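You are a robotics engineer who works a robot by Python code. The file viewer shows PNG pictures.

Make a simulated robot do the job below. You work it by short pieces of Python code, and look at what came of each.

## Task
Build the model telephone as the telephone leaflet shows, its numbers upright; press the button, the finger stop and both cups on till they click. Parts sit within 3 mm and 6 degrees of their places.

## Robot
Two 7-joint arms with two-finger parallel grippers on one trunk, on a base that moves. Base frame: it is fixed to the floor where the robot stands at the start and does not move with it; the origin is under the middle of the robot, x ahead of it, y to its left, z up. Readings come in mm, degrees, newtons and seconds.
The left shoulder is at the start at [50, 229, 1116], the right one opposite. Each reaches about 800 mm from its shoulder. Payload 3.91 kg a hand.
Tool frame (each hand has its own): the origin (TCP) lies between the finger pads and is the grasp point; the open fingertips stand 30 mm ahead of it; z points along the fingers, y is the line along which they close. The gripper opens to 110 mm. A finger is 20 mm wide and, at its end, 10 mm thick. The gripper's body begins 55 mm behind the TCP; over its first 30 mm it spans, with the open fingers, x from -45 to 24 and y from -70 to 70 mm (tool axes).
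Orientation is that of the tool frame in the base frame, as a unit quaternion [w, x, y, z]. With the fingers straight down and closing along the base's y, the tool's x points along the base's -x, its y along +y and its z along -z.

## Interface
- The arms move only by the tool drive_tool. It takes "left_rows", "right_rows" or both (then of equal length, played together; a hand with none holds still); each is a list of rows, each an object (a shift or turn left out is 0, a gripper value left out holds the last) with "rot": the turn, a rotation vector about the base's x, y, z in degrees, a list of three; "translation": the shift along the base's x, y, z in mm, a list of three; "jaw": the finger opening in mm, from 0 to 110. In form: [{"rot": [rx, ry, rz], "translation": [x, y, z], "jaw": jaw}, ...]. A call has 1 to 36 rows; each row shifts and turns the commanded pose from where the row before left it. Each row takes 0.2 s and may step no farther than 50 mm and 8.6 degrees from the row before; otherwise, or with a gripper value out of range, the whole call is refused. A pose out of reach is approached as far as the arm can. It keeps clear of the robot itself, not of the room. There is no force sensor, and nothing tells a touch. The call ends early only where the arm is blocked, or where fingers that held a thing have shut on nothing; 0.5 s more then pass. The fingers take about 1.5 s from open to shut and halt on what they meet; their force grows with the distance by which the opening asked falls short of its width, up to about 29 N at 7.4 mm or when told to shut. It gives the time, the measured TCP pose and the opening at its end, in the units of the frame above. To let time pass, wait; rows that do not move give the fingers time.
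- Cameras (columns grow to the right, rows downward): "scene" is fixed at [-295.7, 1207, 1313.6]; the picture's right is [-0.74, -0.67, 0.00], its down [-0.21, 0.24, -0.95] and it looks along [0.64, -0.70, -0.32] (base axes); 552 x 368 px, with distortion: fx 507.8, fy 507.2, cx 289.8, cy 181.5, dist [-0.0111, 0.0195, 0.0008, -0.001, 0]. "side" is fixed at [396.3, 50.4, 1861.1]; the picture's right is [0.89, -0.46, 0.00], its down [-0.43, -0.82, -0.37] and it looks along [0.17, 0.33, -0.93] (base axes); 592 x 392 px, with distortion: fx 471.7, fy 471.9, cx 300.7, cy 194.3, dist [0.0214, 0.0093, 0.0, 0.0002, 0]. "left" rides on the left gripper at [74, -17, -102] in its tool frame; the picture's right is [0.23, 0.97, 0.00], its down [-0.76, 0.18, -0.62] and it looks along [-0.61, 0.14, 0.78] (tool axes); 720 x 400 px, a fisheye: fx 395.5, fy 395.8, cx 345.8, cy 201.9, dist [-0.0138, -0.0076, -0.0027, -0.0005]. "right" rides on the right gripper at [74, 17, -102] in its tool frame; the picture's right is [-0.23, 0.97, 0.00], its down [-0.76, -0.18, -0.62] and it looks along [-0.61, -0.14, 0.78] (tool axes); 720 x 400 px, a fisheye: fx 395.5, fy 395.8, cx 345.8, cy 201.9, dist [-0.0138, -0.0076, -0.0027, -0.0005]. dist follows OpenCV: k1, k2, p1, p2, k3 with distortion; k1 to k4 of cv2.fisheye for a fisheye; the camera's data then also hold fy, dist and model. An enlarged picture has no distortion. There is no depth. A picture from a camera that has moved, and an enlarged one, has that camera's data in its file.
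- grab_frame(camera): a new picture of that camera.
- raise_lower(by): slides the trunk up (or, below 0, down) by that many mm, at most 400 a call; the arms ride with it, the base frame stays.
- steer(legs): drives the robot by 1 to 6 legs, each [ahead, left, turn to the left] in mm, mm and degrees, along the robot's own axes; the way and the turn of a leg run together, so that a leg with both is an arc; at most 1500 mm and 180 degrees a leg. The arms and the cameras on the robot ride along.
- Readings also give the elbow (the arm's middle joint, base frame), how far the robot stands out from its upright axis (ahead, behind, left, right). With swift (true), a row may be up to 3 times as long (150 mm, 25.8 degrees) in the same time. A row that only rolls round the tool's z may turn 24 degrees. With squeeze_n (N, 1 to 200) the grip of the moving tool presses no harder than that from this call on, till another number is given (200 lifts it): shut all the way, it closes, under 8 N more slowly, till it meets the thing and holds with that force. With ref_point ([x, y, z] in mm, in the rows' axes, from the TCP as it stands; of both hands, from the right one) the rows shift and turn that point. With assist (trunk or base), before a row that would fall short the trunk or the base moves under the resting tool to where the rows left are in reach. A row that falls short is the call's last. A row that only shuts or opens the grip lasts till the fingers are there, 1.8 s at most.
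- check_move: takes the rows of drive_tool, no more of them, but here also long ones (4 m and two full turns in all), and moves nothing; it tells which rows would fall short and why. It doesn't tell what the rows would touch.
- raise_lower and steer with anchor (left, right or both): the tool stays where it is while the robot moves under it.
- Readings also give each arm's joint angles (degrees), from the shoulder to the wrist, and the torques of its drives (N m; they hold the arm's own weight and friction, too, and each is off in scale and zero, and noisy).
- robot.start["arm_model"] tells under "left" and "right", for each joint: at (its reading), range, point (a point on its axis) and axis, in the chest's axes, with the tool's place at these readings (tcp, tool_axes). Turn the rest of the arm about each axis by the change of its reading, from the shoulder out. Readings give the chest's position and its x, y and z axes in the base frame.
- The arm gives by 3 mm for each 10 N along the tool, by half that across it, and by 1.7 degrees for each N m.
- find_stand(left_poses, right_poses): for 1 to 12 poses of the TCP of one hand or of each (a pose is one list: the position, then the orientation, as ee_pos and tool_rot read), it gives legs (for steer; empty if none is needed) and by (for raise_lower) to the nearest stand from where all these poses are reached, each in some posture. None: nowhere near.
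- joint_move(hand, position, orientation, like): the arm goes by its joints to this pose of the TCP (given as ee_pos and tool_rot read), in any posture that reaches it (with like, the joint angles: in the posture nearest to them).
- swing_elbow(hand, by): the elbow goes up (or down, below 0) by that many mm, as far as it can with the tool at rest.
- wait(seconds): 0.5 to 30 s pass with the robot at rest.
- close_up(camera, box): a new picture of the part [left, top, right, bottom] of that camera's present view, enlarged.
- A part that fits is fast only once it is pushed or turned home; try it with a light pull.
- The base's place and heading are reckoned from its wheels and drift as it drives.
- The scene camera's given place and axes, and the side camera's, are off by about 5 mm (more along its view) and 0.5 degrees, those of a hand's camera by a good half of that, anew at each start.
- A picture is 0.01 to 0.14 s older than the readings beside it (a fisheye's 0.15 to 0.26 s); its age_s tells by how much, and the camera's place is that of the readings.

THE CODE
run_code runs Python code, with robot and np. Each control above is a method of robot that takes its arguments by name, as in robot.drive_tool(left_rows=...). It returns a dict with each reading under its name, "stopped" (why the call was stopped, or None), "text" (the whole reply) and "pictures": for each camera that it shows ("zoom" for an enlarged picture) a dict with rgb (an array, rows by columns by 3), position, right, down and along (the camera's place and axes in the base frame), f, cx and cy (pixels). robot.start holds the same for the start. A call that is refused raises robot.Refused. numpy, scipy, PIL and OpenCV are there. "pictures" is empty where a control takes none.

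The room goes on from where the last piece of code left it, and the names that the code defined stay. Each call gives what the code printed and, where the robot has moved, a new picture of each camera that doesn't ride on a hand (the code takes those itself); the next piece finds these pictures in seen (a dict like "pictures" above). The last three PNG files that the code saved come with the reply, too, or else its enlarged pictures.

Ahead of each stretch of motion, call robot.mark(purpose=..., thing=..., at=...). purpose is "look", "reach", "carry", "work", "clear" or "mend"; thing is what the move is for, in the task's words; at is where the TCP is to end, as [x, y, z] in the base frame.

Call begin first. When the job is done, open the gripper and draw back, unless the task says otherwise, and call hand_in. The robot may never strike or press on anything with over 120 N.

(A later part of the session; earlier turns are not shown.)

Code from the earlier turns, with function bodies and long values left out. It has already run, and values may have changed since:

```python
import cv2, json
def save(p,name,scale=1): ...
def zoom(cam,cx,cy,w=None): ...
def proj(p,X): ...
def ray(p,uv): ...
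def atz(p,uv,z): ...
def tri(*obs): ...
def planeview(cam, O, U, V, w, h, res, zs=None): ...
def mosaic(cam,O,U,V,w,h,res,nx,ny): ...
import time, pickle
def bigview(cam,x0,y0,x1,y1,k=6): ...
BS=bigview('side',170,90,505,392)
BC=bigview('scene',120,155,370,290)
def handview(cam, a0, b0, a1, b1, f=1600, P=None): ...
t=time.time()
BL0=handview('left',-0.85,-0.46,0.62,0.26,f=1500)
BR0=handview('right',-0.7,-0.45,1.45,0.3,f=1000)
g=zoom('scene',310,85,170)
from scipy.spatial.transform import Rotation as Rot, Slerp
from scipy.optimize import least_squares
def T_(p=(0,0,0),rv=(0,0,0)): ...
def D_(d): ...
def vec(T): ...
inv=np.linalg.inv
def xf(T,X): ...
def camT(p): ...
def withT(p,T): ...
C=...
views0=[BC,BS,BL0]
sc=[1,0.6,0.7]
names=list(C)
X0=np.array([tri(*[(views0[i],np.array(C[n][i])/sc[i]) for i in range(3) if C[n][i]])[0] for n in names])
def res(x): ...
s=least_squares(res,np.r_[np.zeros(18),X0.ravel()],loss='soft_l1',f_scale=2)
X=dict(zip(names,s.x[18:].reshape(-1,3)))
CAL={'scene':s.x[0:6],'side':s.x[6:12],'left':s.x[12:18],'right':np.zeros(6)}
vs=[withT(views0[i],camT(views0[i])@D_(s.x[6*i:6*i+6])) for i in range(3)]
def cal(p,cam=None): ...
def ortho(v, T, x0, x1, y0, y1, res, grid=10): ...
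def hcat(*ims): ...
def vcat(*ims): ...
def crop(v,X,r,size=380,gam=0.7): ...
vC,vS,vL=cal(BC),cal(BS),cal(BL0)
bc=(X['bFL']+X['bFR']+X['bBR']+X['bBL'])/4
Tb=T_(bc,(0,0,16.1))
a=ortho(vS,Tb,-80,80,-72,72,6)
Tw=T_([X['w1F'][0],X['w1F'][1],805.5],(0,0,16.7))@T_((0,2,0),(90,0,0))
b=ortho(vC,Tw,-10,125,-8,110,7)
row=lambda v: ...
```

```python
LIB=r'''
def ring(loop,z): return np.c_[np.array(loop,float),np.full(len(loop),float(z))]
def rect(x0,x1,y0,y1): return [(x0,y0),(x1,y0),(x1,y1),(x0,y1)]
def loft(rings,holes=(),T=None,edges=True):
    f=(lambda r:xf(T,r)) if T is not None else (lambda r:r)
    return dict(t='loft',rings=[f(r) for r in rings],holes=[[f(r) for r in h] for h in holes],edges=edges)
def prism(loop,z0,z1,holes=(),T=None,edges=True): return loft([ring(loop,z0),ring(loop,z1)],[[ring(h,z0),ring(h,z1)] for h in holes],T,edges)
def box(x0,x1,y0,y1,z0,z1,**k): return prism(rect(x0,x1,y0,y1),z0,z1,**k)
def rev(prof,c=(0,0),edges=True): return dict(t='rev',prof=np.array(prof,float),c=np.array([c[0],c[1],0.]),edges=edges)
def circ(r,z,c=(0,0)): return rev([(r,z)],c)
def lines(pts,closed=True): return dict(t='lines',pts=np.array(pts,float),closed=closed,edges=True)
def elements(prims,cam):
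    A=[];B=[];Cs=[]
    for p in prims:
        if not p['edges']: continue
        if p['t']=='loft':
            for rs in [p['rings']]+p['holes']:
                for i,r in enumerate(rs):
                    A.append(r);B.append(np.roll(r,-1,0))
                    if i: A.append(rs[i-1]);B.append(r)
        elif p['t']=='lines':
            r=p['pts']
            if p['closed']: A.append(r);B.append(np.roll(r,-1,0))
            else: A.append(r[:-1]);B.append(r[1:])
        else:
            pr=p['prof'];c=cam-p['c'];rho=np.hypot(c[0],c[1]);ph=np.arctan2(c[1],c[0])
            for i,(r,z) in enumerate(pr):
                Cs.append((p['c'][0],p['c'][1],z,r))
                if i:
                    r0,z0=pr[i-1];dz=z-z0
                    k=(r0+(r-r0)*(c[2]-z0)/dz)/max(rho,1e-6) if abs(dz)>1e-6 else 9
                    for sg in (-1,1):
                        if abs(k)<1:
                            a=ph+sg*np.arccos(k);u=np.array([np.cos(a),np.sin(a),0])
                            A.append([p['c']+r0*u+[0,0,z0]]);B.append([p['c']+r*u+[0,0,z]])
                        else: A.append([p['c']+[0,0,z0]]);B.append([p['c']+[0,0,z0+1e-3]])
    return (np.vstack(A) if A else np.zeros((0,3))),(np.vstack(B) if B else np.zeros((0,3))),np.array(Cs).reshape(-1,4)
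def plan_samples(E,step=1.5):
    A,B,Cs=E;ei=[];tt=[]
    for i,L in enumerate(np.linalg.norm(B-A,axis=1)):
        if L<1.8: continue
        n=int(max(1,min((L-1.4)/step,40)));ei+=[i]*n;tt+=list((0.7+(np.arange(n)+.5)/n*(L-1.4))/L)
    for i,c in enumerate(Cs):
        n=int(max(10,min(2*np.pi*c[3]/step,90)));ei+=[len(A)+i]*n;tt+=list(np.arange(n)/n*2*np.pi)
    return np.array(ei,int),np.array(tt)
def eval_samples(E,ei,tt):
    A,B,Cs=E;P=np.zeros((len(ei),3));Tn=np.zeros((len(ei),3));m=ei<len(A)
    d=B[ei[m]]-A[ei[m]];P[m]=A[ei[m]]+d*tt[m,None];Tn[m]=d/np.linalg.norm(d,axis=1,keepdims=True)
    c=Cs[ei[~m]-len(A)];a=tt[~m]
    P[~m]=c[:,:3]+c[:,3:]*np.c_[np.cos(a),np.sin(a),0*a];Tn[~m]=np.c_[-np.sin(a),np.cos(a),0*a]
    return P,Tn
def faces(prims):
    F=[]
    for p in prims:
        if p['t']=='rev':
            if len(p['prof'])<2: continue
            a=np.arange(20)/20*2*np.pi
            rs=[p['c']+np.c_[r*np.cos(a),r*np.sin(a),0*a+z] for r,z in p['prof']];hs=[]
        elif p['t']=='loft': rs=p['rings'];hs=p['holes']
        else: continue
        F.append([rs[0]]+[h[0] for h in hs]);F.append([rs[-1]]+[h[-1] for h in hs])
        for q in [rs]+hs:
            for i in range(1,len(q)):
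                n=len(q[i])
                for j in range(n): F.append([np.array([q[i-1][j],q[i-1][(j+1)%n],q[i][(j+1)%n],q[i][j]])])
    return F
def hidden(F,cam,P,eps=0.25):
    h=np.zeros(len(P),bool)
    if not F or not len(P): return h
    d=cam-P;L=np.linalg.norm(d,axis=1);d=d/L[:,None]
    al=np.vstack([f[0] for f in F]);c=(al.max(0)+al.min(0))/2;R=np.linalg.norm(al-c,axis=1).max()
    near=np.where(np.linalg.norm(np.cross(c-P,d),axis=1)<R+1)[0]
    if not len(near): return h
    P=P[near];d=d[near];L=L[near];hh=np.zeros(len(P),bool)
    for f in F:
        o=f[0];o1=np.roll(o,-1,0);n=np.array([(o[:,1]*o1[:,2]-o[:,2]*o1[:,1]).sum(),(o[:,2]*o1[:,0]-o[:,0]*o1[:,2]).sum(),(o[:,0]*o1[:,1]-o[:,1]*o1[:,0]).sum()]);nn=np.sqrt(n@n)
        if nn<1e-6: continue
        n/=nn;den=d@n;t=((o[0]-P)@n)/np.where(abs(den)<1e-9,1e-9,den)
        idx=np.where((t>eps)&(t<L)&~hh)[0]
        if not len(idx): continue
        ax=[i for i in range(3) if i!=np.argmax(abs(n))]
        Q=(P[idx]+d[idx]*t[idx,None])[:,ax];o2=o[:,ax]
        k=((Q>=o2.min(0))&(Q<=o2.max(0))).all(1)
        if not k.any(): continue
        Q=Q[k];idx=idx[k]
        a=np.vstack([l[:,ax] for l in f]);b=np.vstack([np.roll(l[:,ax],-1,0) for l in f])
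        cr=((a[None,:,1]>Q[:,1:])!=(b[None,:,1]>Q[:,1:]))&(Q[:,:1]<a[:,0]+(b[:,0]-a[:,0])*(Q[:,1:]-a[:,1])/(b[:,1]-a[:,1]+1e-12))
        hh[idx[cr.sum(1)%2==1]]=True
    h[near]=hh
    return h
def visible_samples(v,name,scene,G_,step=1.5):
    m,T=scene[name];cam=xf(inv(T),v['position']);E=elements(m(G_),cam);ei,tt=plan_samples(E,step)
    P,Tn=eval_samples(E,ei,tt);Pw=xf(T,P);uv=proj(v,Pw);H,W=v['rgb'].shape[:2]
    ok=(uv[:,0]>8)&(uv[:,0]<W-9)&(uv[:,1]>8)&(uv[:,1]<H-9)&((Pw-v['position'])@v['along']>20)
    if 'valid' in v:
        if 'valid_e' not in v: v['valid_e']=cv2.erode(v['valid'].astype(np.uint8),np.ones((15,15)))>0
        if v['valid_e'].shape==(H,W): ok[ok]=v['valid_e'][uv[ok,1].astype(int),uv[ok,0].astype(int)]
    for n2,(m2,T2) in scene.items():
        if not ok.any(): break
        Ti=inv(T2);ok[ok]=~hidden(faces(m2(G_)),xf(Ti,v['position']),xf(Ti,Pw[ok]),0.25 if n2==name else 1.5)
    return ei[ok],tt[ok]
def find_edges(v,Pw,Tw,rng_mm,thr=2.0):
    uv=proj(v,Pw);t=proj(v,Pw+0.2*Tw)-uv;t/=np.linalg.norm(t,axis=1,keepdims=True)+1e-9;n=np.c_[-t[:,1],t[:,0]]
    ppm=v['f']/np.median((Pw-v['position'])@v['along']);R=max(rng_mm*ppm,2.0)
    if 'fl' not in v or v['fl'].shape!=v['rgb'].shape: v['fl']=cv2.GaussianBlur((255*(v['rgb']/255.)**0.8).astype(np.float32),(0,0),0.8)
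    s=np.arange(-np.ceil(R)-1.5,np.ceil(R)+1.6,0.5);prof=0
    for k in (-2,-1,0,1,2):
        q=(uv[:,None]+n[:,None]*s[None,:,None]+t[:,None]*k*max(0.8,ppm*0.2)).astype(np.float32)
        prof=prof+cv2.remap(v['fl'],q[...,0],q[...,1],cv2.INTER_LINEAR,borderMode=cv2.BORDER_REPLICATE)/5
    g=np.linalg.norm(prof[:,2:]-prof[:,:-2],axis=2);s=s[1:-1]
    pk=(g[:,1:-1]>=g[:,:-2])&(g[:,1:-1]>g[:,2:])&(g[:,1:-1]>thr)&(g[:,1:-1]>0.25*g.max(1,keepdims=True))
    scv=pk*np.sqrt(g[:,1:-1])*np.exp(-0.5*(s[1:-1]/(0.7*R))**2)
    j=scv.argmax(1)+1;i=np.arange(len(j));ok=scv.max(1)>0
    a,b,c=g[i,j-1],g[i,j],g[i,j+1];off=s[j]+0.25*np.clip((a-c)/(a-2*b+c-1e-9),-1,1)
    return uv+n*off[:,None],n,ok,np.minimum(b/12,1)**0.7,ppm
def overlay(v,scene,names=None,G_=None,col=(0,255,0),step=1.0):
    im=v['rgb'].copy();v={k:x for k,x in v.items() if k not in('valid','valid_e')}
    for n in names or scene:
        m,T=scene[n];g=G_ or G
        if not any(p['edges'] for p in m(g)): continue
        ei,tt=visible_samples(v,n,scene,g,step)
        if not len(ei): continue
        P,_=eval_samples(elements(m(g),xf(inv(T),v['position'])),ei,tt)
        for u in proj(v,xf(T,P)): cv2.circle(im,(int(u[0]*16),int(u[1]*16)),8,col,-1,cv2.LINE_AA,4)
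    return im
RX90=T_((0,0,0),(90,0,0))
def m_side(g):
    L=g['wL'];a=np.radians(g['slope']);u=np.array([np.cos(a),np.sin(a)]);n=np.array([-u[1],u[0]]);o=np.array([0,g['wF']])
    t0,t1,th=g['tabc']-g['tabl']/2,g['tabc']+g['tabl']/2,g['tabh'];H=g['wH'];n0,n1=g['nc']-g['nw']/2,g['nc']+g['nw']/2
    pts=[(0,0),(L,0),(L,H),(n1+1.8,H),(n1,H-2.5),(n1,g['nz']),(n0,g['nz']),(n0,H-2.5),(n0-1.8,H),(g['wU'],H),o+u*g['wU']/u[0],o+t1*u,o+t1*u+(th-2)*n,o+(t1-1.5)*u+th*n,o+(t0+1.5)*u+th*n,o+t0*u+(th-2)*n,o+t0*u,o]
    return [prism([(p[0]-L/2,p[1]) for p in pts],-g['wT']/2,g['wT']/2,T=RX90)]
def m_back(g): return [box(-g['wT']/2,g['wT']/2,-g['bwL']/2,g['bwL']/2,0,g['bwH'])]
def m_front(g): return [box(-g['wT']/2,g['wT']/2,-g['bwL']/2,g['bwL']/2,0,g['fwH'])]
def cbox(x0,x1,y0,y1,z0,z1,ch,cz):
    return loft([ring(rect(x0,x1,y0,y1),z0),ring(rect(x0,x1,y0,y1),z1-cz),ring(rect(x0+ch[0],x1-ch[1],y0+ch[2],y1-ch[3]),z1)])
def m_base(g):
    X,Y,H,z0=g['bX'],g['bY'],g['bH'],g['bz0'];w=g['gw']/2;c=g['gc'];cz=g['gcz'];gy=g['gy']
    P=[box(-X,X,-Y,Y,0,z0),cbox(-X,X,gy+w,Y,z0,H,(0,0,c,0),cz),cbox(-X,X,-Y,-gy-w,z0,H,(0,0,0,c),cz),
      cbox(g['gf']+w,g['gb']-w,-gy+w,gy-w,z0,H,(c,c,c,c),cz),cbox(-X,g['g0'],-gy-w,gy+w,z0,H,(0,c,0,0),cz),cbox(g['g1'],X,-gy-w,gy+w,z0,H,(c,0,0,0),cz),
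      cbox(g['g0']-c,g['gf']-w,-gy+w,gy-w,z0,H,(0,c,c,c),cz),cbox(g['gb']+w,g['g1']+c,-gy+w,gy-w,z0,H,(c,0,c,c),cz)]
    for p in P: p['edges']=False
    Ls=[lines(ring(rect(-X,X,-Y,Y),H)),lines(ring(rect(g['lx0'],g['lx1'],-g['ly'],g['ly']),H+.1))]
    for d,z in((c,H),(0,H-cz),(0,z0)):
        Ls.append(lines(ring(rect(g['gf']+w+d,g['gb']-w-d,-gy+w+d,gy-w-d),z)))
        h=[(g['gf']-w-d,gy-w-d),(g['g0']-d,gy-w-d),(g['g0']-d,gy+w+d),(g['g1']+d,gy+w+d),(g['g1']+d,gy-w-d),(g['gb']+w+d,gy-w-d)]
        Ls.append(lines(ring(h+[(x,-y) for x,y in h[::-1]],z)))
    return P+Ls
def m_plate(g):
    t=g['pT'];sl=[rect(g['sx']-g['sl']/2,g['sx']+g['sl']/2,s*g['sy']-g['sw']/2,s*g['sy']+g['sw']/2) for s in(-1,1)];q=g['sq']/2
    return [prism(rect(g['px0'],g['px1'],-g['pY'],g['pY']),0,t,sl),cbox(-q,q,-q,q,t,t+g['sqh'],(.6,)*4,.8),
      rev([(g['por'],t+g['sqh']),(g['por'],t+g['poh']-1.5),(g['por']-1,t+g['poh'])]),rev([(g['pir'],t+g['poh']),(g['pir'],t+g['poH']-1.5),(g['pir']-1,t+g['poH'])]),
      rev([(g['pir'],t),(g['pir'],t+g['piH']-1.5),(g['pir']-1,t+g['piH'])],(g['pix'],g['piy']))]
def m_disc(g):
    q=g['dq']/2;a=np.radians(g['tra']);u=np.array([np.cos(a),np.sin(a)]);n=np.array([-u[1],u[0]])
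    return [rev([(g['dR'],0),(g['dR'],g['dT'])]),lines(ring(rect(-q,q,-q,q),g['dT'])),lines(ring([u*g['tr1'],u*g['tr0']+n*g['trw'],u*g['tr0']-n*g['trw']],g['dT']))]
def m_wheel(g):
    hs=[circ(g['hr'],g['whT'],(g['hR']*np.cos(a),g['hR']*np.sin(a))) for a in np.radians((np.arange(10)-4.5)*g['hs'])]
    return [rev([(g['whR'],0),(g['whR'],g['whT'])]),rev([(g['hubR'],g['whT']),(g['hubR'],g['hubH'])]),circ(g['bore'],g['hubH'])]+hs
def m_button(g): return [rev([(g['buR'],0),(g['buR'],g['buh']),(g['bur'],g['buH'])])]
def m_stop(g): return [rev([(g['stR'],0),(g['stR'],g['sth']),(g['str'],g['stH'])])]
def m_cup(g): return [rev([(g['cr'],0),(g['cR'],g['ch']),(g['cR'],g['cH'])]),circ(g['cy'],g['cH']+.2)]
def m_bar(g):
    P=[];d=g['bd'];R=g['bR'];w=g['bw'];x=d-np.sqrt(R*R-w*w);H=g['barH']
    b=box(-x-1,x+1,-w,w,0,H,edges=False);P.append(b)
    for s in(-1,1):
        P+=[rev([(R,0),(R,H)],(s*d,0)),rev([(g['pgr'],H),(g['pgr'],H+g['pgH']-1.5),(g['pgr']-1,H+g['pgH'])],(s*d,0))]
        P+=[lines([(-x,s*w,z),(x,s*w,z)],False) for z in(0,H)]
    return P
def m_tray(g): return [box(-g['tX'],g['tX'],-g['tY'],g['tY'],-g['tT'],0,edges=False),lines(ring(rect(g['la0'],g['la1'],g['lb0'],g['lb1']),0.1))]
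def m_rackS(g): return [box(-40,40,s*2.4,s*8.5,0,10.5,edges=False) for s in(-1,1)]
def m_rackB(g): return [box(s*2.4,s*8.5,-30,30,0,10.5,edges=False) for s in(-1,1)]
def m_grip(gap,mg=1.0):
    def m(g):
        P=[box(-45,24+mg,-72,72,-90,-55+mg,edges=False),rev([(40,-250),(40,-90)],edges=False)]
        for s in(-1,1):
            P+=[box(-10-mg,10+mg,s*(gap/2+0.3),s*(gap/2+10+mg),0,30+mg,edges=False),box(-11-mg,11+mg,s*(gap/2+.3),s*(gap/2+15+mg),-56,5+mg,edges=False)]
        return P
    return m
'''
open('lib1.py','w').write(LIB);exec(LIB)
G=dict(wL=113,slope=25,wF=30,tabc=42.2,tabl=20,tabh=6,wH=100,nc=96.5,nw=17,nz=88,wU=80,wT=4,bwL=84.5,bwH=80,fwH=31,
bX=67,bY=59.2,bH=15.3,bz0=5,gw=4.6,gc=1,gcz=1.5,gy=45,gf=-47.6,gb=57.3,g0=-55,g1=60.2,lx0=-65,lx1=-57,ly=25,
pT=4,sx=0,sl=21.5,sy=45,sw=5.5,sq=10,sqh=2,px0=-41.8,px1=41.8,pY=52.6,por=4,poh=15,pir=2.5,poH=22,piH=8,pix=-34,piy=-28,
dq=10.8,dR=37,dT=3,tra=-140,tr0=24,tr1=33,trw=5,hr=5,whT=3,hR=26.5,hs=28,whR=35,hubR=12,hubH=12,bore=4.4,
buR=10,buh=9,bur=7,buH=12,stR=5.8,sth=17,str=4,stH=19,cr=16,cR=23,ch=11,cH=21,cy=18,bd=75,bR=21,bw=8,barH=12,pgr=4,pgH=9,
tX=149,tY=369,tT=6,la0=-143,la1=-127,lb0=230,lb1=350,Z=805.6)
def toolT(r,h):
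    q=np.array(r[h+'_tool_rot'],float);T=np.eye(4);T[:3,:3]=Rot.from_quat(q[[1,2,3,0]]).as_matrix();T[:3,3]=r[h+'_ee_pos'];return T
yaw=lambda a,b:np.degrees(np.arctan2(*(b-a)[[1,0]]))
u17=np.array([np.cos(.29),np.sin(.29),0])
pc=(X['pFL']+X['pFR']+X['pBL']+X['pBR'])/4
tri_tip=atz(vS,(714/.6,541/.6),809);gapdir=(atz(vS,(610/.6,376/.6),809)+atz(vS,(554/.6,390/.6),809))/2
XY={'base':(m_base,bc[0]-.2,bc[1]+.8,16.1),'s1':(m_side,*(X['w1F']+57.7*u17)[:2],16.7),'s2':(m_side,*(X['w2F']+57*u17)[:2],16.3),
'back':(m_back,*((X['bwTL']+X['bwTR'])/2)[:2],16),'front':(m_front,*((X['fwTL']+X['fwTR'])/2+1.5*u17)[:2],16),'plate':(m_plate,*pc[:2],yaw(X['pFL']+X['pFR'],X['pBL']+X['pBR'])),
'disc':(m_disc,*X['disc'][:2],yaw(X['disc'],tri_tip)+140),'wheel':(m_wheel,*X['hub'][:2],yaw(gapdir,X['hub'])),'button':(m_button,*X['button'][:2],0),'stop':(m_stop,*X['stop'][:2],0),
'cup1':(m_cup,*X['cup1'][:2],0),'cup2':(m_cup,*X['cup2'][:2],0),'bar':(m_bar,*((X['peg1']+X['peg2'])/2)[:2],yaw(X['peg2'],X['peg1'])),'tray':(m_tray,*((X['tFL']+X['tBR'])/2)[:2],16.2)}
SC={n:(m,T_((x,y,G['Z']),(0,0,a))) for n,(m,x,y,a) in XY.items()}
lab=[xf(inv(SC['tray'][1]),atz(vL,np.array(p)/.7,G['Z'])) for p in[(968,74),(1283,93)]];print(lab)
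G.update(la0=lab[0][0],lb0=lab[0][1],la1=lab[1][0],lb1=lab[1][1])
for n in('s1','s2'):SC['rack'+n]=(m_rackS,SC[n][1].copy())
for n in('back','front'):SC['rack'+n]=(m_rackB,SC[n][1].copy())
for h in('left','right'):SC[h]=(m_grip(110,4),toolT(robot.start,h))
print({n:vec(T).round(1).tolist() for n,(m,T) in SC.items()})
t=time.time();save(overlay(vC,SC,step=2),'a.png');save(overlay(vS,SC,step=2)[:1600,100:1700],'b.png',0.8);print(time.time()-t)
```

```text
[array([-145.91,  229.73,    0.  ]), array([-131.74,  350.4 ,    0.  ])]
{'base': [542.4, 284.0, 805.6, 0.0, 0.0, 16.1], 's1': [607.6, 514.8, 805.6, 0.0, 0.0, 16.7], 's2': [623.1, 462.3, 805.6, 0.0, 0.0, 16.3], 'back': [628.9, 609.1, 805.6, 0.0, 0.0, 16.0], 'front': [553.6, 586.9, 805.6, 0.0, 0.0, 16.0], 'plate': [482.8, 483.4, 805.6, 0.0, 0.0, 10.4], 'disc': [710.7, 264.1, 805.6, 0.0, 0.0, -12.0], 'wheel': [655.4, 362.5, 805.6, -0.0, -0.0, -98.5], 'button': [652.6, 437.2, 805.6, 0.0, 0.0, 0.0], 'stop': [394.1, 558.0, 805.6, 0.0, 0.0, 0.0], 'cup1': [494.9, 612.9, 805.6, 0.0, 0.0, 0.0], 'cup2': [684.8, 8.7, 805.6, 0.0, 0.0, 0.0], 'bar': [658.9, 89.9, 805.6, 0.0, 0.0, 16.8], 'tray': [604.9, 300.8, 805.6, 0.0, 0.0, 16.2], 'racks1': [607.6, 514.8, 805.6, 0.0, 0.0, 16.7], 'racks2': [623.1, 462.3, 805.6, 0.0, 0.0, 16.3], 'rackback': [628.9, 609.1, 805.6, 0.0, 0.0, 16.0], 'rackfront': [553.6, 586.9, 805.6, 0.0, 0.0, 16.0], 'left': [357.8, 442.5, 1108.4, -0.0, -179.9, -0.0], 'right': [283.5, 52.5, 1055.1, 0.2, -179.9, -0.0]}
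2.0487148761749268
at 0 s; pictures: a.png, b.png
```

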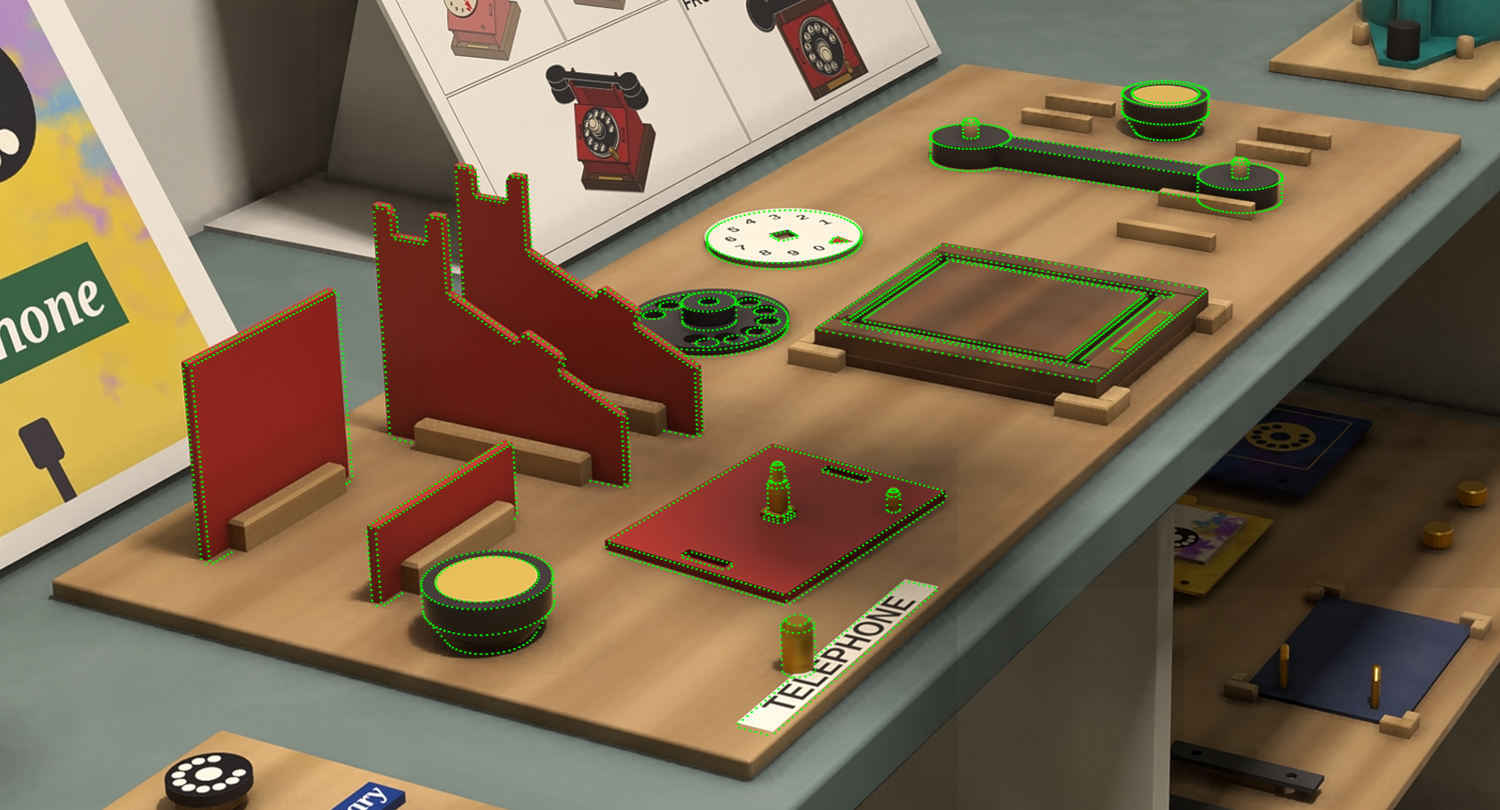

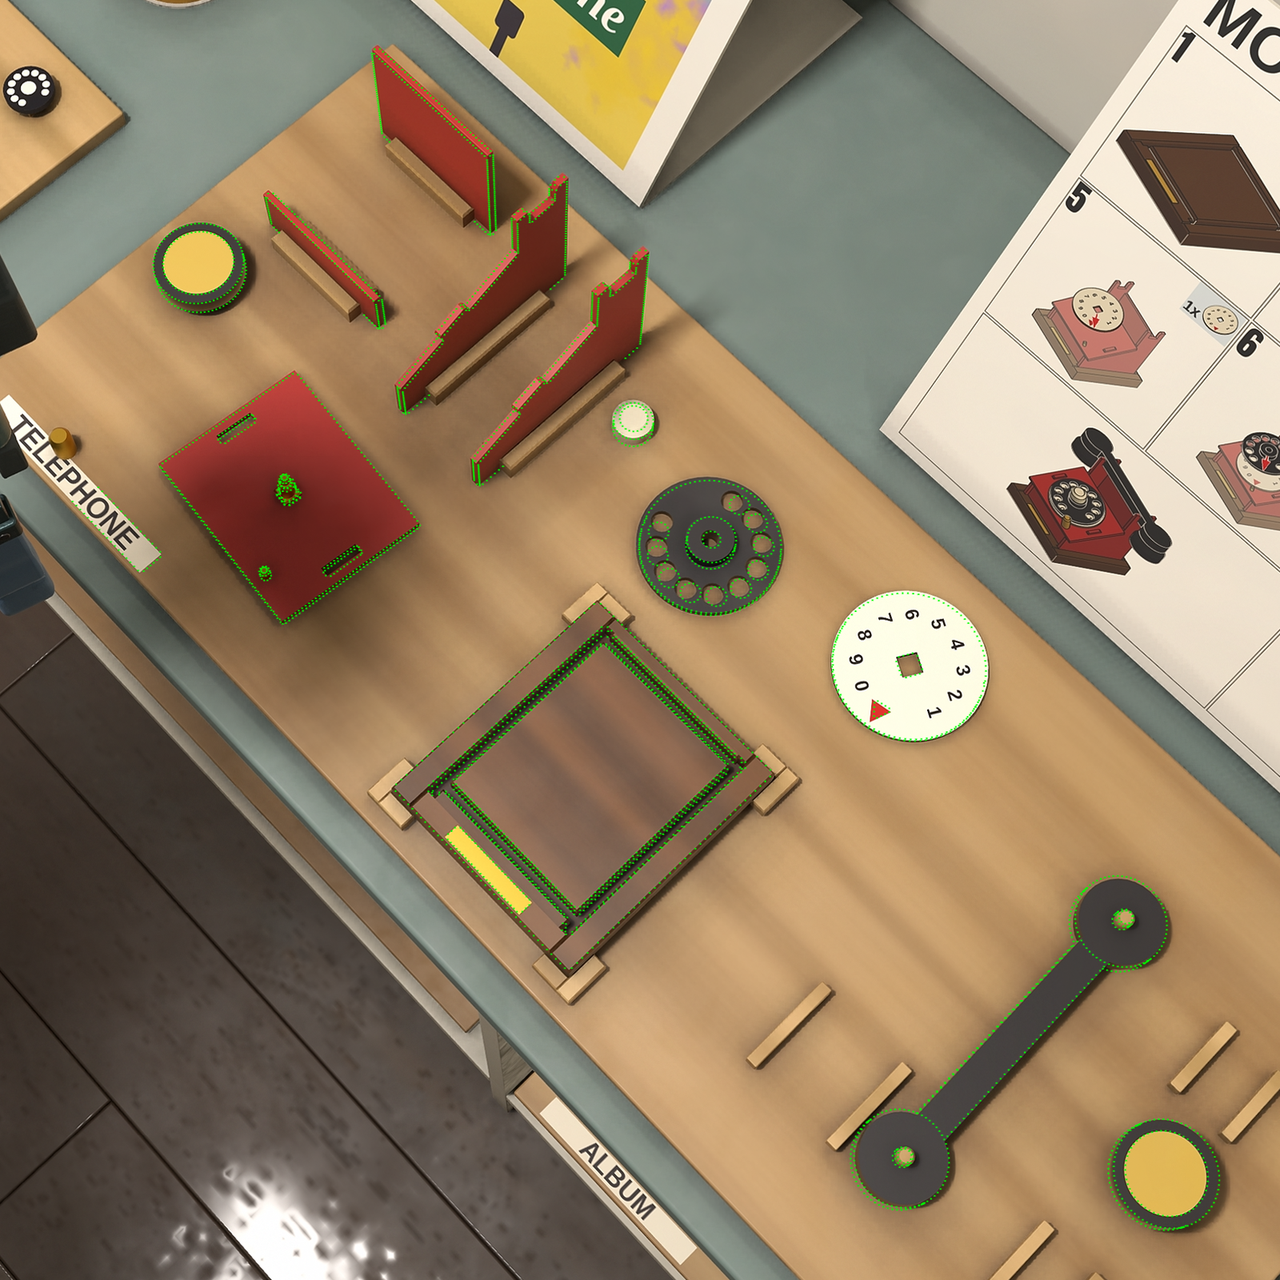

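```python
LIB2=r'''
class Spy(dict):
    def __init__(s,d): super().__init__(d);s.used=set()
    def __getitem__(s,k): s.used.add(k);return super().__getitem__(k)
def fit(views,scene,use,free=None,dims=None,camsig=None,ranges=(1.5,1.0,0.6,0.5),G_=None,step=1.5,groups=None,verbose=True,cam0=None,zfree=False):
    """free: {part: sigma6 (0=fixed), in the part's axes}; dims {key:sigma}; camsig: list of sigma6 or None; groups {child:parent}"""
    g0=dict(G_ or G);free=free or {};dims=dims or {};camsig=camsig or [None]*len(views);groups=groups or {}
    idx={};sig=[];x=[]
    for n,s in free.items(): idx['p',n]=np.arange(len(sig),len(sig)+6);sig+=list(s);x+=[0]*6
    for i,s in enumerate(camsig):
        if s is not None: idx['c',i]=np.arange(len(sig),len(sig)+6);sig+=list(s);x+=list(cam0[i]) if cam0 else [0]*6
    for k,s in dims.items(): idx['g',k]=np.array([len(sig)]);sig.append(s);x.append(0)
    if zfree: idx['z',0]=np.array([len(sig)]);sig.append(5);x.append(0)
    sig=np.array(sig,float);x=np.array(x,float);act=sig>0;Tc=[camT(v) for v in views]
    def getG(x): g=dict(g0);g.update({k:g0[k]+x[idx['g',k][0]] for k in dims});return g
    def getT(x,n):
        T=scene[n][1];p=groups.get(n,n)
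        if ('p',p) in idx: Tp=scene[p][1];T=Tp@D_(x[idx['p',p]])@inv(Tp)@T
        if zfree and n not in('left','right'): T=T.copy();T[2,3]+=x[idx['z',0][0]]
        return T
    def getV(x,i): return withT(views[i],Tc[i]@D_(x[idx['c',i]])) if ('c',i) in idx else views[i]
    for v in views:
        if 'fl' not in v: v['fl']=cv2.GaussianBlur((255*(v['rgb']/255.)**0.8).astype(np.float32),(0,0),0.8)
        if 'valid' in v and 'valid_e' not in v: v['valid_e']=cv2.erode(v['valid'].astype(np.uint8),np.ones((15,15)))>0
    for rg in ranges:
        g=getG(x);sc={n:(scene[n][0],getT(x,n)) for n in scene};blocks=[]
        for i in range(len(views)):
            v=getV(x,i)
            for n in use:
                if n in views[i].get('skip',()): continue
                m,T=sc[n];ei,tt=visible_samples(v,n,sc,g,step)
                if len(ei)<3: continue
                sp=Spy(g);cam=xf(inv(T),v['position']);P,Tn=eval_samples(elements(m(sp),cam),ei,tt)
                q,nn,ok,w,ppm=find_edges(v,xf(T,P),Tn@T[:3,:3].T,rg)
                if ok.sum()<3: continue
                ps=[j for key in [('p',groups.get(n,n)),('c',i),('z',0)]+[('g',k) for k in sp.used] if key in idx for j in idx[key] if act[j]]
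                sg=np.hypot(0.35,0.07*ppm)
                blocks.append(dict(i=i,n=n,ei=ei[ok],tt=tt[ok],q=q[ok],nn=nn[ok],w=w[ok],sg=sg,ps=ps,cam=cam,P=P[ok],ppm=ppm,N=len(ei),hasg=any(('g',k) in idx for k in sp.used)))
        def br(b,x):
            P=eval_samples(elements(scene[b['n']][0](getG(x)),b['cam']),b['ei'],b['tt'])[0] if b['hasg'] else b['P']
            return ((proj(getV(x,b['i']),xf(getT(x,b['n']),P))-b['q'])*b['nn']).sum(1)
        for it in range(3):
            Hh=np.diag(np.where(act,1/np.maximum(sig,1e-9)**2,1.));gr=np.where(act,x/np.maximum(sig,1e-9)**2,0)
            for b in blocks:
                r=br(b,x);b['r']=r
                if not b['ps']: continue
                if it==0:
                    J=[]
                    for j in b['ps']: y=x.copy();y[j]+=1e-3;J.append((br(b,y)-r)/1e-3)
                    b['J']=np.array(J).T
                c=max(1.5*b['sg'],0.3*rg*b['ppm']);w=0.15*b['w']/b['sg']**2/(1+(r/c)**2)**1.5;J=b['J']
                Hh[np.ix_(b['ps'],b['ps'])]+=J.T@(J*w[:,None]);gr[b['ps']]+=J.T@(w*r)
            if len(x): x=x-np.linalg.solve(Hh,gr)
    cov=inv(Hh) if len(x) else Hh;sd=np.sqrt(np.diag(cov))*act
    if verbose:
        for i in range(len(views)): print(' v%d'%i,views[i].get('cam'),' '.join('%s:%d/%d/%.2f'%(b['n'],(abs(b['r'])/b['ppm']<0.3).sum(),b['N'],np.median(abs(b['r']))/b['ppm']) for b in blocks if b['i']==i))
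    return dict(scene={n:(scene[n][0],getT(x,n)) for n in scene},G=getG(x),views=[getV(x,i) for i in range(len(views))],x={k:x[j] for k,j in idx.items()},sd={k:sd[j] for k,j in idx.items()},blocks=blocks)
def m_rail1(g): return [box(-g['r1L'],g['r1L'],-g['rw'],g['rw'],0,g['rH'],edges=False),lines(ring(rect(-g['r1L'],g['r1L'],-g['rw'],g['rw']),g['rH']))]
def m_rail2(g): return [box(-g['r2L'],g['r2L'],-g['rw'],g['rw'],0,g['rH'],edges=False),lines(ring(rect(-g['r2L'],g['r2L'],-g['rw'],g['rw']),g['rH']))]
def m_tray(g): return [box(-g['tX'],g['tX'],-g['tY'],g['tY'],-g['tT'],-0.3,edges=False),lines(ring(rect(-g['tX'],g['tX'],-g['tY'],g['tY']),-0.3)),lines(ring(rect(g['la0'],g['la1'],g['lb0'],g['lb1']),0.1))]
'''
open('lib2.py','w').write(LIB2);exec(LIB2)
G.update(r1L=25,r2L=20,rw=2.5,rH=8,bR=20,cR=22.2,cr=15,cy=17.5,hR=25.5,hs=29,hr=4.6,dq=11.5,tr0=25,tr1=34)
SC['tray']=(m_tray,SC['tray'][1])
for k,(uv,m) in enumerate([((652,767),m_rail1),((712,828),m_rail1),((962,791),m_rail2),((1001,829),m_rail2),((824,942),m_rail2),((863,982),m_rail2)]):
    p=atz(vS,np.array(uv)/.6,G['Z']+8);SC['rail%d'%k]=(m,T_((p[0],p[1],G['Z']),(0,0,16.2)))
im=overlay(cal(BR0),SC,step=2);print(im.shape)
save(im[:,1100:],'a.png')
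```

```text
(750, 2150, 3)
at 0 s; pictures: a.png
```

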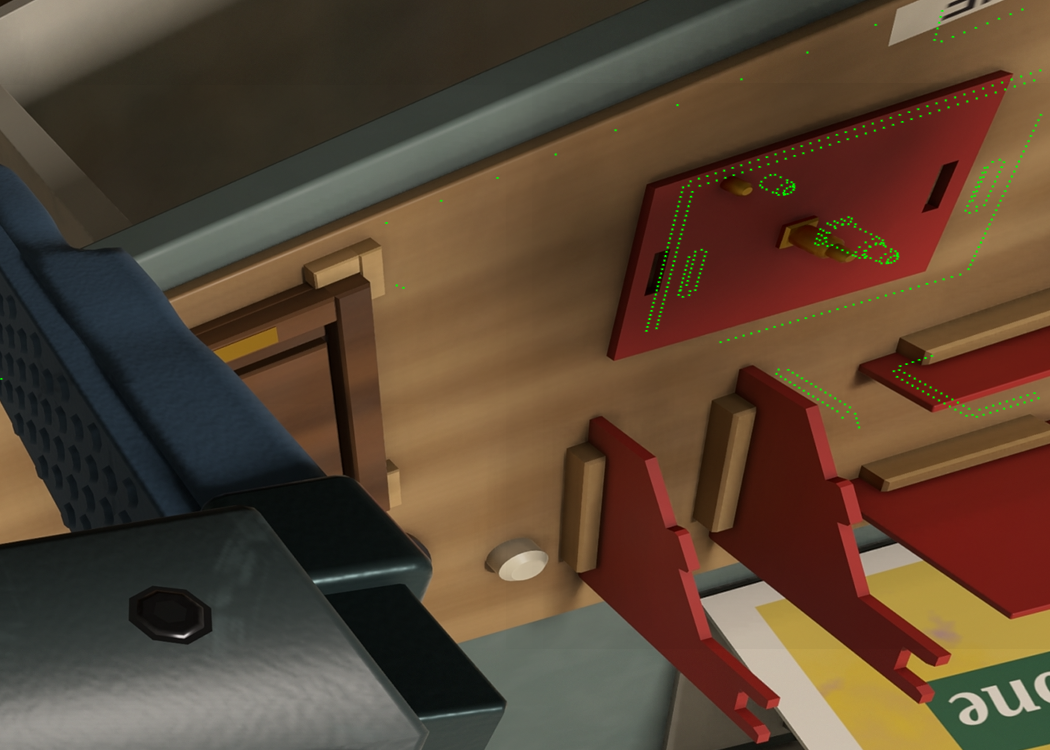

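```python
def m_grip(gap,mg=1.0):
    def m(g):
        P=[box(-45,22+mg,-62,62,-90,-55+mg,edges=False),rev([(36,-250),(36,-90)],edges=False)]
        for s in(-1,1):
            P+=[box(-10-mg,10+mg,s*(gap/2+0.3),s*(gap/2+10+mg),0,30+mg,edges=False),box(-11-mg,11+mg,s*(gap/2+.3),s*(gap/2+14+mg),-56,4+mg,edges=False)]
        return P
    return m
for h in('left','right'):SC[h]=(m_grip(110,2),toolT(robot.start,h))
pts={'pFL':(2112,75),'pFR':(1755,187),'pBR':(1714,360),'pBL':(2026,272),'button':(1623,566),'bFL':(1468,290),'w2T':(1864,738),'w1T':(2027,697)}
f=lambda d:np.r_[(proj(withT(BR0,camT(BR0)@D_(d)),[X[k] for k in pts])-np.array(list(pts.values()))).ravel()/2,d/np.array([2,2,3,.3,.3,.3])]
s=least_squares(f,np.zeros(6));print(s.x,s.fun);CAL['right']=s.x
V0=[BC,BS,BL0,BR0]
parts=['base','s1','s2','back','front','plate','disc','wheel','button','stop','cup1','cup2','bar']
stat=['tray']+['rail%d'%k for k in range(6)]
free={n:(5,5,0,0,0,0 if n in('button','stop','cup1','cup2') else 10) for n in parts+stat}
dims={k:1.0 for k in G if k not in('Z','tT','px0','px1')};dims.update(tra=5,px0=1,px1=1,tX=3,tY=3)
cs=[(3,3,6,.35,.35,.35)]*2+[(2,2,3,.25,.25,.25)]*2
t=time.time()
F0=fit(V0,SC,parts+stat,free,dims,cs,ranges=(2,1.5,1.2,0.8,0.6,0.5,0.5),cam0=[CAL[v['cam']] for v in V0],zfree=True)
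print(time.time()-t)
for i in range(4):print(F0['x']['c',i],F0['sd']['c',i])
print({k:round(float(v),2) for k,v in F0['G'].items()})
for n in parts+stat:print(n,vec(F0['scene'][n][1]))
```

```text
[ 3.76 -2.44 -4.58 -0.12  0.35  0.41] [-0.88 -0.26 -0.21  1.07 -0.21  0.4  -0.6  -0.89  1.4   0.65  2.27 -2.93 -1.13  0.63  0.35  1.15  1.88 -1.22 -1.53 -0.41  1.18  1.35]
 v0 scene base:619/694/0.04 s1:291/299/0.05 s2:273/281/0.04 back:171/211/0.03 front:136/148/0.03 plate:384/423/0.03 disc:176/181/0.08 wheel:336/382/0.09 stop:46/62/0.06 cup1:214/259/0.05 cup2:184/264/0.10 bar:338/404/0.05 tray:137/233/0.13 rail0:65/68/0.08 rail1:59/68/0.20 rail2:34/54/0.15 rail3:49/54/0.07 rail4:34/54/0.13 rail5:28/54/0.03
 v1 side base:653/783/0.04 s1:295/303/0.04 s2:292/303/0.04 back:190/212/0.06 front:140/149/0.08 plate:394/471/0.05 disc:171/185/0.03 wheel:412/461/0.04 button:95/104/0.04 cup1:209/222/0.02 cup2:183/222/0.04 bar:410/467/0.05 tray:159/192/0.05 rail0:68/68/0.05 rail1:68/68/0.04 rail2:54/54/0.02 rail3:54/54/0.03 rail4:54/54/0.01 rail5:54/54/0.02
 v2 left base:289/383/0.03 s1:179/182/0.06 s2:126/131/0.04 back:60/79/0.03 front:133/150/0.06 plate:380/431/0.04 disc:6/6/0.05 wheel:318/346/0.04 button:80/104/0.03 stop:60/67/0.04 cup1:196/210/0.03 bar:22/22/0.03 tray:146/148/0.03 rail0:68/68/0.03 rail1:12/12/0.02
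 v3 right base:72/97/0.13 s1:293/296/0.03 s2:284/293/0.04 back:73/75/0.14 front:74/78/0.08 plate:402/458/0.03 button:48/51/0.08 tray:42/44/0.05
10.928507566452026
[ 3.05  4.77 -0.27  0.   -0.14 -0.19] [1.94 1.39 1.95 0.01 0.08 0.03]
[ 4.47 -1.86  7.59 -0.03  0.07  0.08] [1.05 1.11 1.77 0.04 0.04 0.08]
[ 0.16  0.98 -1.31  0.2  -0.17  0.08] [0.89 1.04 1.35 0.03 0.06 0.07]
[ 4.24  0.1  -3.79  0.09  0.3   0.23] [0.94 1.1  1.4  0.02 0.06 0.07]
{'wL': 114.49, 'slope': 24.97, 'wF': 29.82, 'tabc': 42.86, 'tabl': 20.02, 'tabh': 6.03, 'wH': 99.49, 'nc': 97.59, 'nw': 17.43, 'nz': 87.51, 'wU': 80.71, 'wT': 4.02, 'bwL': 84.28, 'bwH': 79.1, 'fwH': 30.35, 'bX': 66.23, 'bY': 58.78, 'bH': 15.91, 'bz0': 5.08, 'gw': 8.11, 'gc': -0.82, 'gcz': 3.23, 'gy': 44.8, 'gf': -47.77, 'gb': 56.83, 'g0': -56.9, 'g1': 62.08, 'lx0': -65.11, 'lx1': -57.04, 'ly': 25.08, 'pT': 3.92, 'sx': 0.04, 'sl': 20.61, 'sy': 44.82, 'sw': 5.03, 'sq': 9.0, 'sqh': 0.64, 'px0': -41.84, 'px1': 41.81, 'pY': 52.83, 'por': 3.91, 'poh': 15.69, 'pir': 2.45, 'poH': 21.96, 'piH': 8.0, 'pix': -33.97, 'piy': -28.5, 'dq': 10.64, 'dR': 37.85, 'dT': 2.95, 'tra': -140.13, 'tr0': 25.27, 'tr1': 35.13, 'trw': 5.46, 'hr': 5.42, 'whT': 3.94, 'hR': 25.9, 'hs': 29.99, 'whR': 35.8, 'hubR': 11.88, 'hubH': 11.87, 'bore': 4.27, 'buR': 10.43, 'buh': 8.9, 'bur': 6.94, 'buH': 11.97, 'stR': 5.47, 'sth': 15.87, 'str': 3.94, 'stH': 17.86, 'cr': 16.11, 'cR': 22.86, 'ch': 9.77, 'cH': 19.81, 'cy': 17.95, 'bd': 74.64, 'bR': 19.87, 'bw': 7.91, 'barH': 11.87, 'pgr': 3.96, 'pgH': 8.66, 'tX': 149.07, 'tY': 368.99, 'tT': 6.0, 'la0': -146.01, 'la1': -131.99, 'lb0': 230.06, 'lb1': 349.63, 'Z': 805.6, 'r1L': 24.78, 'r2L': 19.79, 'rw': 2.9, 'rH': 7.64}
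base [542.18 282.26 805.86   0.     0.    16.18]
s1 [607.25 513.76 805.86   0.     0.    16.19]
s2 [622.54 461.18 805.86   0.     0.    16.2 ]
back [629.25 608.4  805.86   0.     0.    16.17]
front [552.65 586.1  805.86   0.     0.    16.21]
plate [482.29 482.25 805.86   0.     0.    10.33]
disc [710.42 262.64 805.86   0.     0.   -13.35]
wheel [ 654.47  361.65  805.86   -0.     -0.   -100.29]
button [652.26 436.35 805.86   0.     0.     0.  ]
stop [393.62 556.93 805.86   0.     0.     0.  ]
cup1 [494.63 611.77 805.86   0.     0.     0.  ]
cup2 [684.43   7.63 805.86   0.     0.     0.  ]
bar [659.17  88.13 805.86   0.     0.    16.89]
tray [604.23 299.32 805.86   0.     0.    16.18]
rail0 [572.86 140.76 805.86   0.     0.    16.22]
rail1 [586.79  92.97 805.86   0.     0.    16.2 ]
rail2 [731.22  41.61 805.86   0.     0.    16.22]
rail3 [739.53  12.88 805.86   0.     0.    16.24]
rail4 [611.8    6.88 805.86   0.     0.    16.15]
rail5 [620.07 -21.85 805.86   0.     0.    16.29]
at 0 s; pictures: none, as the robot has not moved
```

```python
G=dict(F0['G']);SC=dict(F0['scene'])
for k in G:
    if k not in('slope','tra','hs','Z'):G[k]*=1.0047
G.update(gw=4.5,gc=1.0,gcz=2.0,g0=-55.3,g1=60.55,sq=10,sqh=2,wL=115,wH=100,gy=45,bd=75,bz0=6)
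c0=SC['base'][1][:3,3].copy()
for n in parts+stat:
    T=SC[n][1].copy();T[:3,3]=c0+(T[:3,3]-c0)*1.0047;SC[n]=(SC[n][0],T)
cam0=[]
for v,w in zip(V0,F0['views']):
    T=camT(w);T[:3,3]=c0+(T[:3,3]-c0)*1.0047;cam0.append(vec(inv(camT(v))@T))
for n in('s1','s2','back','front'):SC['rack'+n]=(SC['rack'+n][0],SC[n][1].copy())
dims={k:0.5 for k in G if k not in('Z','tT','gw','gcz','wL','wH','gy','bd','sq','sqh')}
F0=fit(V0,SC,parts+stat,free,dims,cs,ranges=(0.8,0.6,0.5,0.4,0.4),cam0=cam0,zfree=True)
for i in range(4):print(F0['x']['c',i],F0['sd']['c',i])
G=dict(F0['G']);SC=dict(F0['scene']);G['Z']=SC['base'][1][2,3]
print({k:round(float(v),2) for k,v in G.items()})
for i,v in enumerate(V0):CAL[v['cam']]=F0['x']['c',i]
GC=bigview('scene',262,55,345,145);GS=bigview('side',85,150,210,230);GC2=bigview('scene',395,85,460,145)
GL=handview('left',-0.85,-0.34,0.75,0.55,f=800);GR=handview('right',-0.75,-0.36,0.9,0.55,f=800)
def m_fing(gap):
    def m(g):
        P=[]
        for s in(-1,1):
            P+=[lines([(-10,s*gap/2,-45),(-10,s*gap/2,30),(10,s*gap/2,30),(10,s*gap/2,-45)],False),lines([(-10,s*gap/2,30),(-10,s*(gap/2+10),30),(10,s*(gap/2+10),30),(10,s*gap/2,30)],False)]
        return P
    return m
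sg={h:(m_fing(110),toolT(robot.start,h)) for h in('left','right')}
br=lambda v:dict(v,rgb=(255*(v['rgb']/255.)**0.6).astype(np.uint8))
save(hcat(overlay(br(cal(GC)),sg),overlay(br(cal(GS)),sg),overlay(br(cal(GC2)),sg)),'a.png')
save(overlay(br(cal(GL)),sg),'b.png');save(overlay(br(cal(GR)),sg),'c.png')
```

```text
v0 scene base:558/732/0.06 s1:295/304/0.05 s2:277/285/0.04 back:170/211/0.03 front:136/148/0.03 plate:382/432/0.04 disc:176/181/0.07 wheel:338/384/0.09 stop:48/63/0.05 cup1:215/261/0.05 cup2:186/266/0.10 bar:341/406/0.05 tray:137/233/0.12 rail0:64/68/0.08 rail1:56/68/0.21 rail2:34/54/0.15 rail3:49/54/0.07 rail4:34/54/0.13 rail5:28/54/0.03
 v1 side base:924/1066/0.05 s1:301/308/0.04 s2:296/308/0.04 back:189/212/0.06 front:140/149/0.09 plate:406/468/0.05 disc:172/185/0.03 wheel:414/462/0.04 button:94/104/0.04 cup1:209/222/0.03 cup2:183/222/0.04 bar:413/471/0.05 tray:159/192/0.05 rail0:68/68/0.05 rail1:68/68/0.03 rail2:54/54/0.02 rail3:54/54/0.03 rail4:54/54/0.01 rail5:54/54/0.02
 v2 left base:407/417/0.04 s1:189/191/0.06 s2:133/138/0.04 back:62/82/0.03 front:133/150/0.06 plate:390/426/0.04 disc:14/14/0.03 wheel:344/380/0.04 button:80/104/0.03 stop:59/69/0.05 cup1:195/208/0.03 bar:28/28/0.02 tray:146/147/0.03 rail0:68/68/0.04 rail1:12/12/0.03
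 v3 right base:79/91/0.12 s1:296/300/0.03 s2:288/297/0.04 back:72/75/0.14 front:74/78/0.07 plate:395/456/0.03 button:39/41/0.07 tray:43/45/0.05 rail0:5/5/0.23
[ 2.8   5.52 -5.56  0.   -0.11 -0.18] [1.94 1.36 1.04 0.01 0.08 0.03]
[ 4.82 -1.63  3.49 -0.04  0.08  0.11] [1.04 1.11 1.41 0.04 0.04 0.08]
[ 0.34  0.59 -2.28  0.2  -0.18  0.1 ] [0.85 1.04 1.33 0.03 0.06 0.07]
[ 2.23 -0.5  -4.62  0.09  0.29  0.25] [0.86 1.08 1.38 0.02 0.06 0.07]
{'wL': 115.0, 'slope': 24.98, 'wF': 29.97, 'tabc': 43.06, 'tabl': 20.11, 'tabh': 6.06, 'wH': 100.0, 'nc': 98.05, 'nw': 17.52, 'nz': 87.94, 'wU': 81.08, 'wT': 4.05, 'bwL': 84.69, 'bwH': 79.48, 'fwH': 30.49, 'bX': 66.55, 'bY': 59.05, 'bH': 15.98, 'bz0': 6.03, 'gw': 4.5, 'gc': 1.0, 'gcz': 2.0, 'gy': 45.0, 'gf': -47.94, 'gb': 57.11, 'g0': -55.42, 'g1': 60.59, 'lx0': -65.42, 'lx1': -57.32, 'ly': 25.21, 'pT': 3.94, 'sx': 0.03, 'sl': 20.7, 'sy': 45.03, 'sw': 5.06, 'sq': 10.0, 'sqh': 2.0, 'px0': -42.05, 'px1': 42.01, 'pY': 53.09, 'por': 3.9, 'poh': 15.85, 'pir': 2.45, 'poH': 22.06, 'piH': 8.03, 'pix': -34.14, 'piy': -28.64, 'dq': 10.67, 'dR': 38.03, 'dT': 2.97, 'tra': -140.13, 'tr0': 25.39, 'tr1': 35.49, 'trw': 5.48, 'hr': 5.45, 'whT': 3.96, 'hR': 26.02, 'hs': 30.0, 'whR': 35.97, 'hubR': 11.94, 'hubH': 11.93, 'bore': 4.29, 'buR': 10.48, 'buh': 8.95, 'bur': 6.98, 'buH': 12.06, 'stR': 5.5, 'sth': 15.81, 'str': 3.96, 'stH': 17.92, 'cr': 16.22, 'cR': 22.97, 'ch': 9.8, 'cH': 19.9, 'cy': 18.04, 'bd': 75.0, 'bR': 19.96, 'bw': 7.96, 'barH': 11.93, 'pgr': 3.98, 'pgH': 8.69, 'tX': 149.79, 'tY': 370.77, 'tT': 6.03, 'la0': -146.72, 'la1': -132.63, 'lb0': 231.18, 'lb1': 351.32, 'Z': 804.44, 'r1L': 24.9, 'r2L': 19.88, 'rw': 2.92, 'rH': 7.67}
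at 0 s; pictures: a.png, b.png, c.png
```

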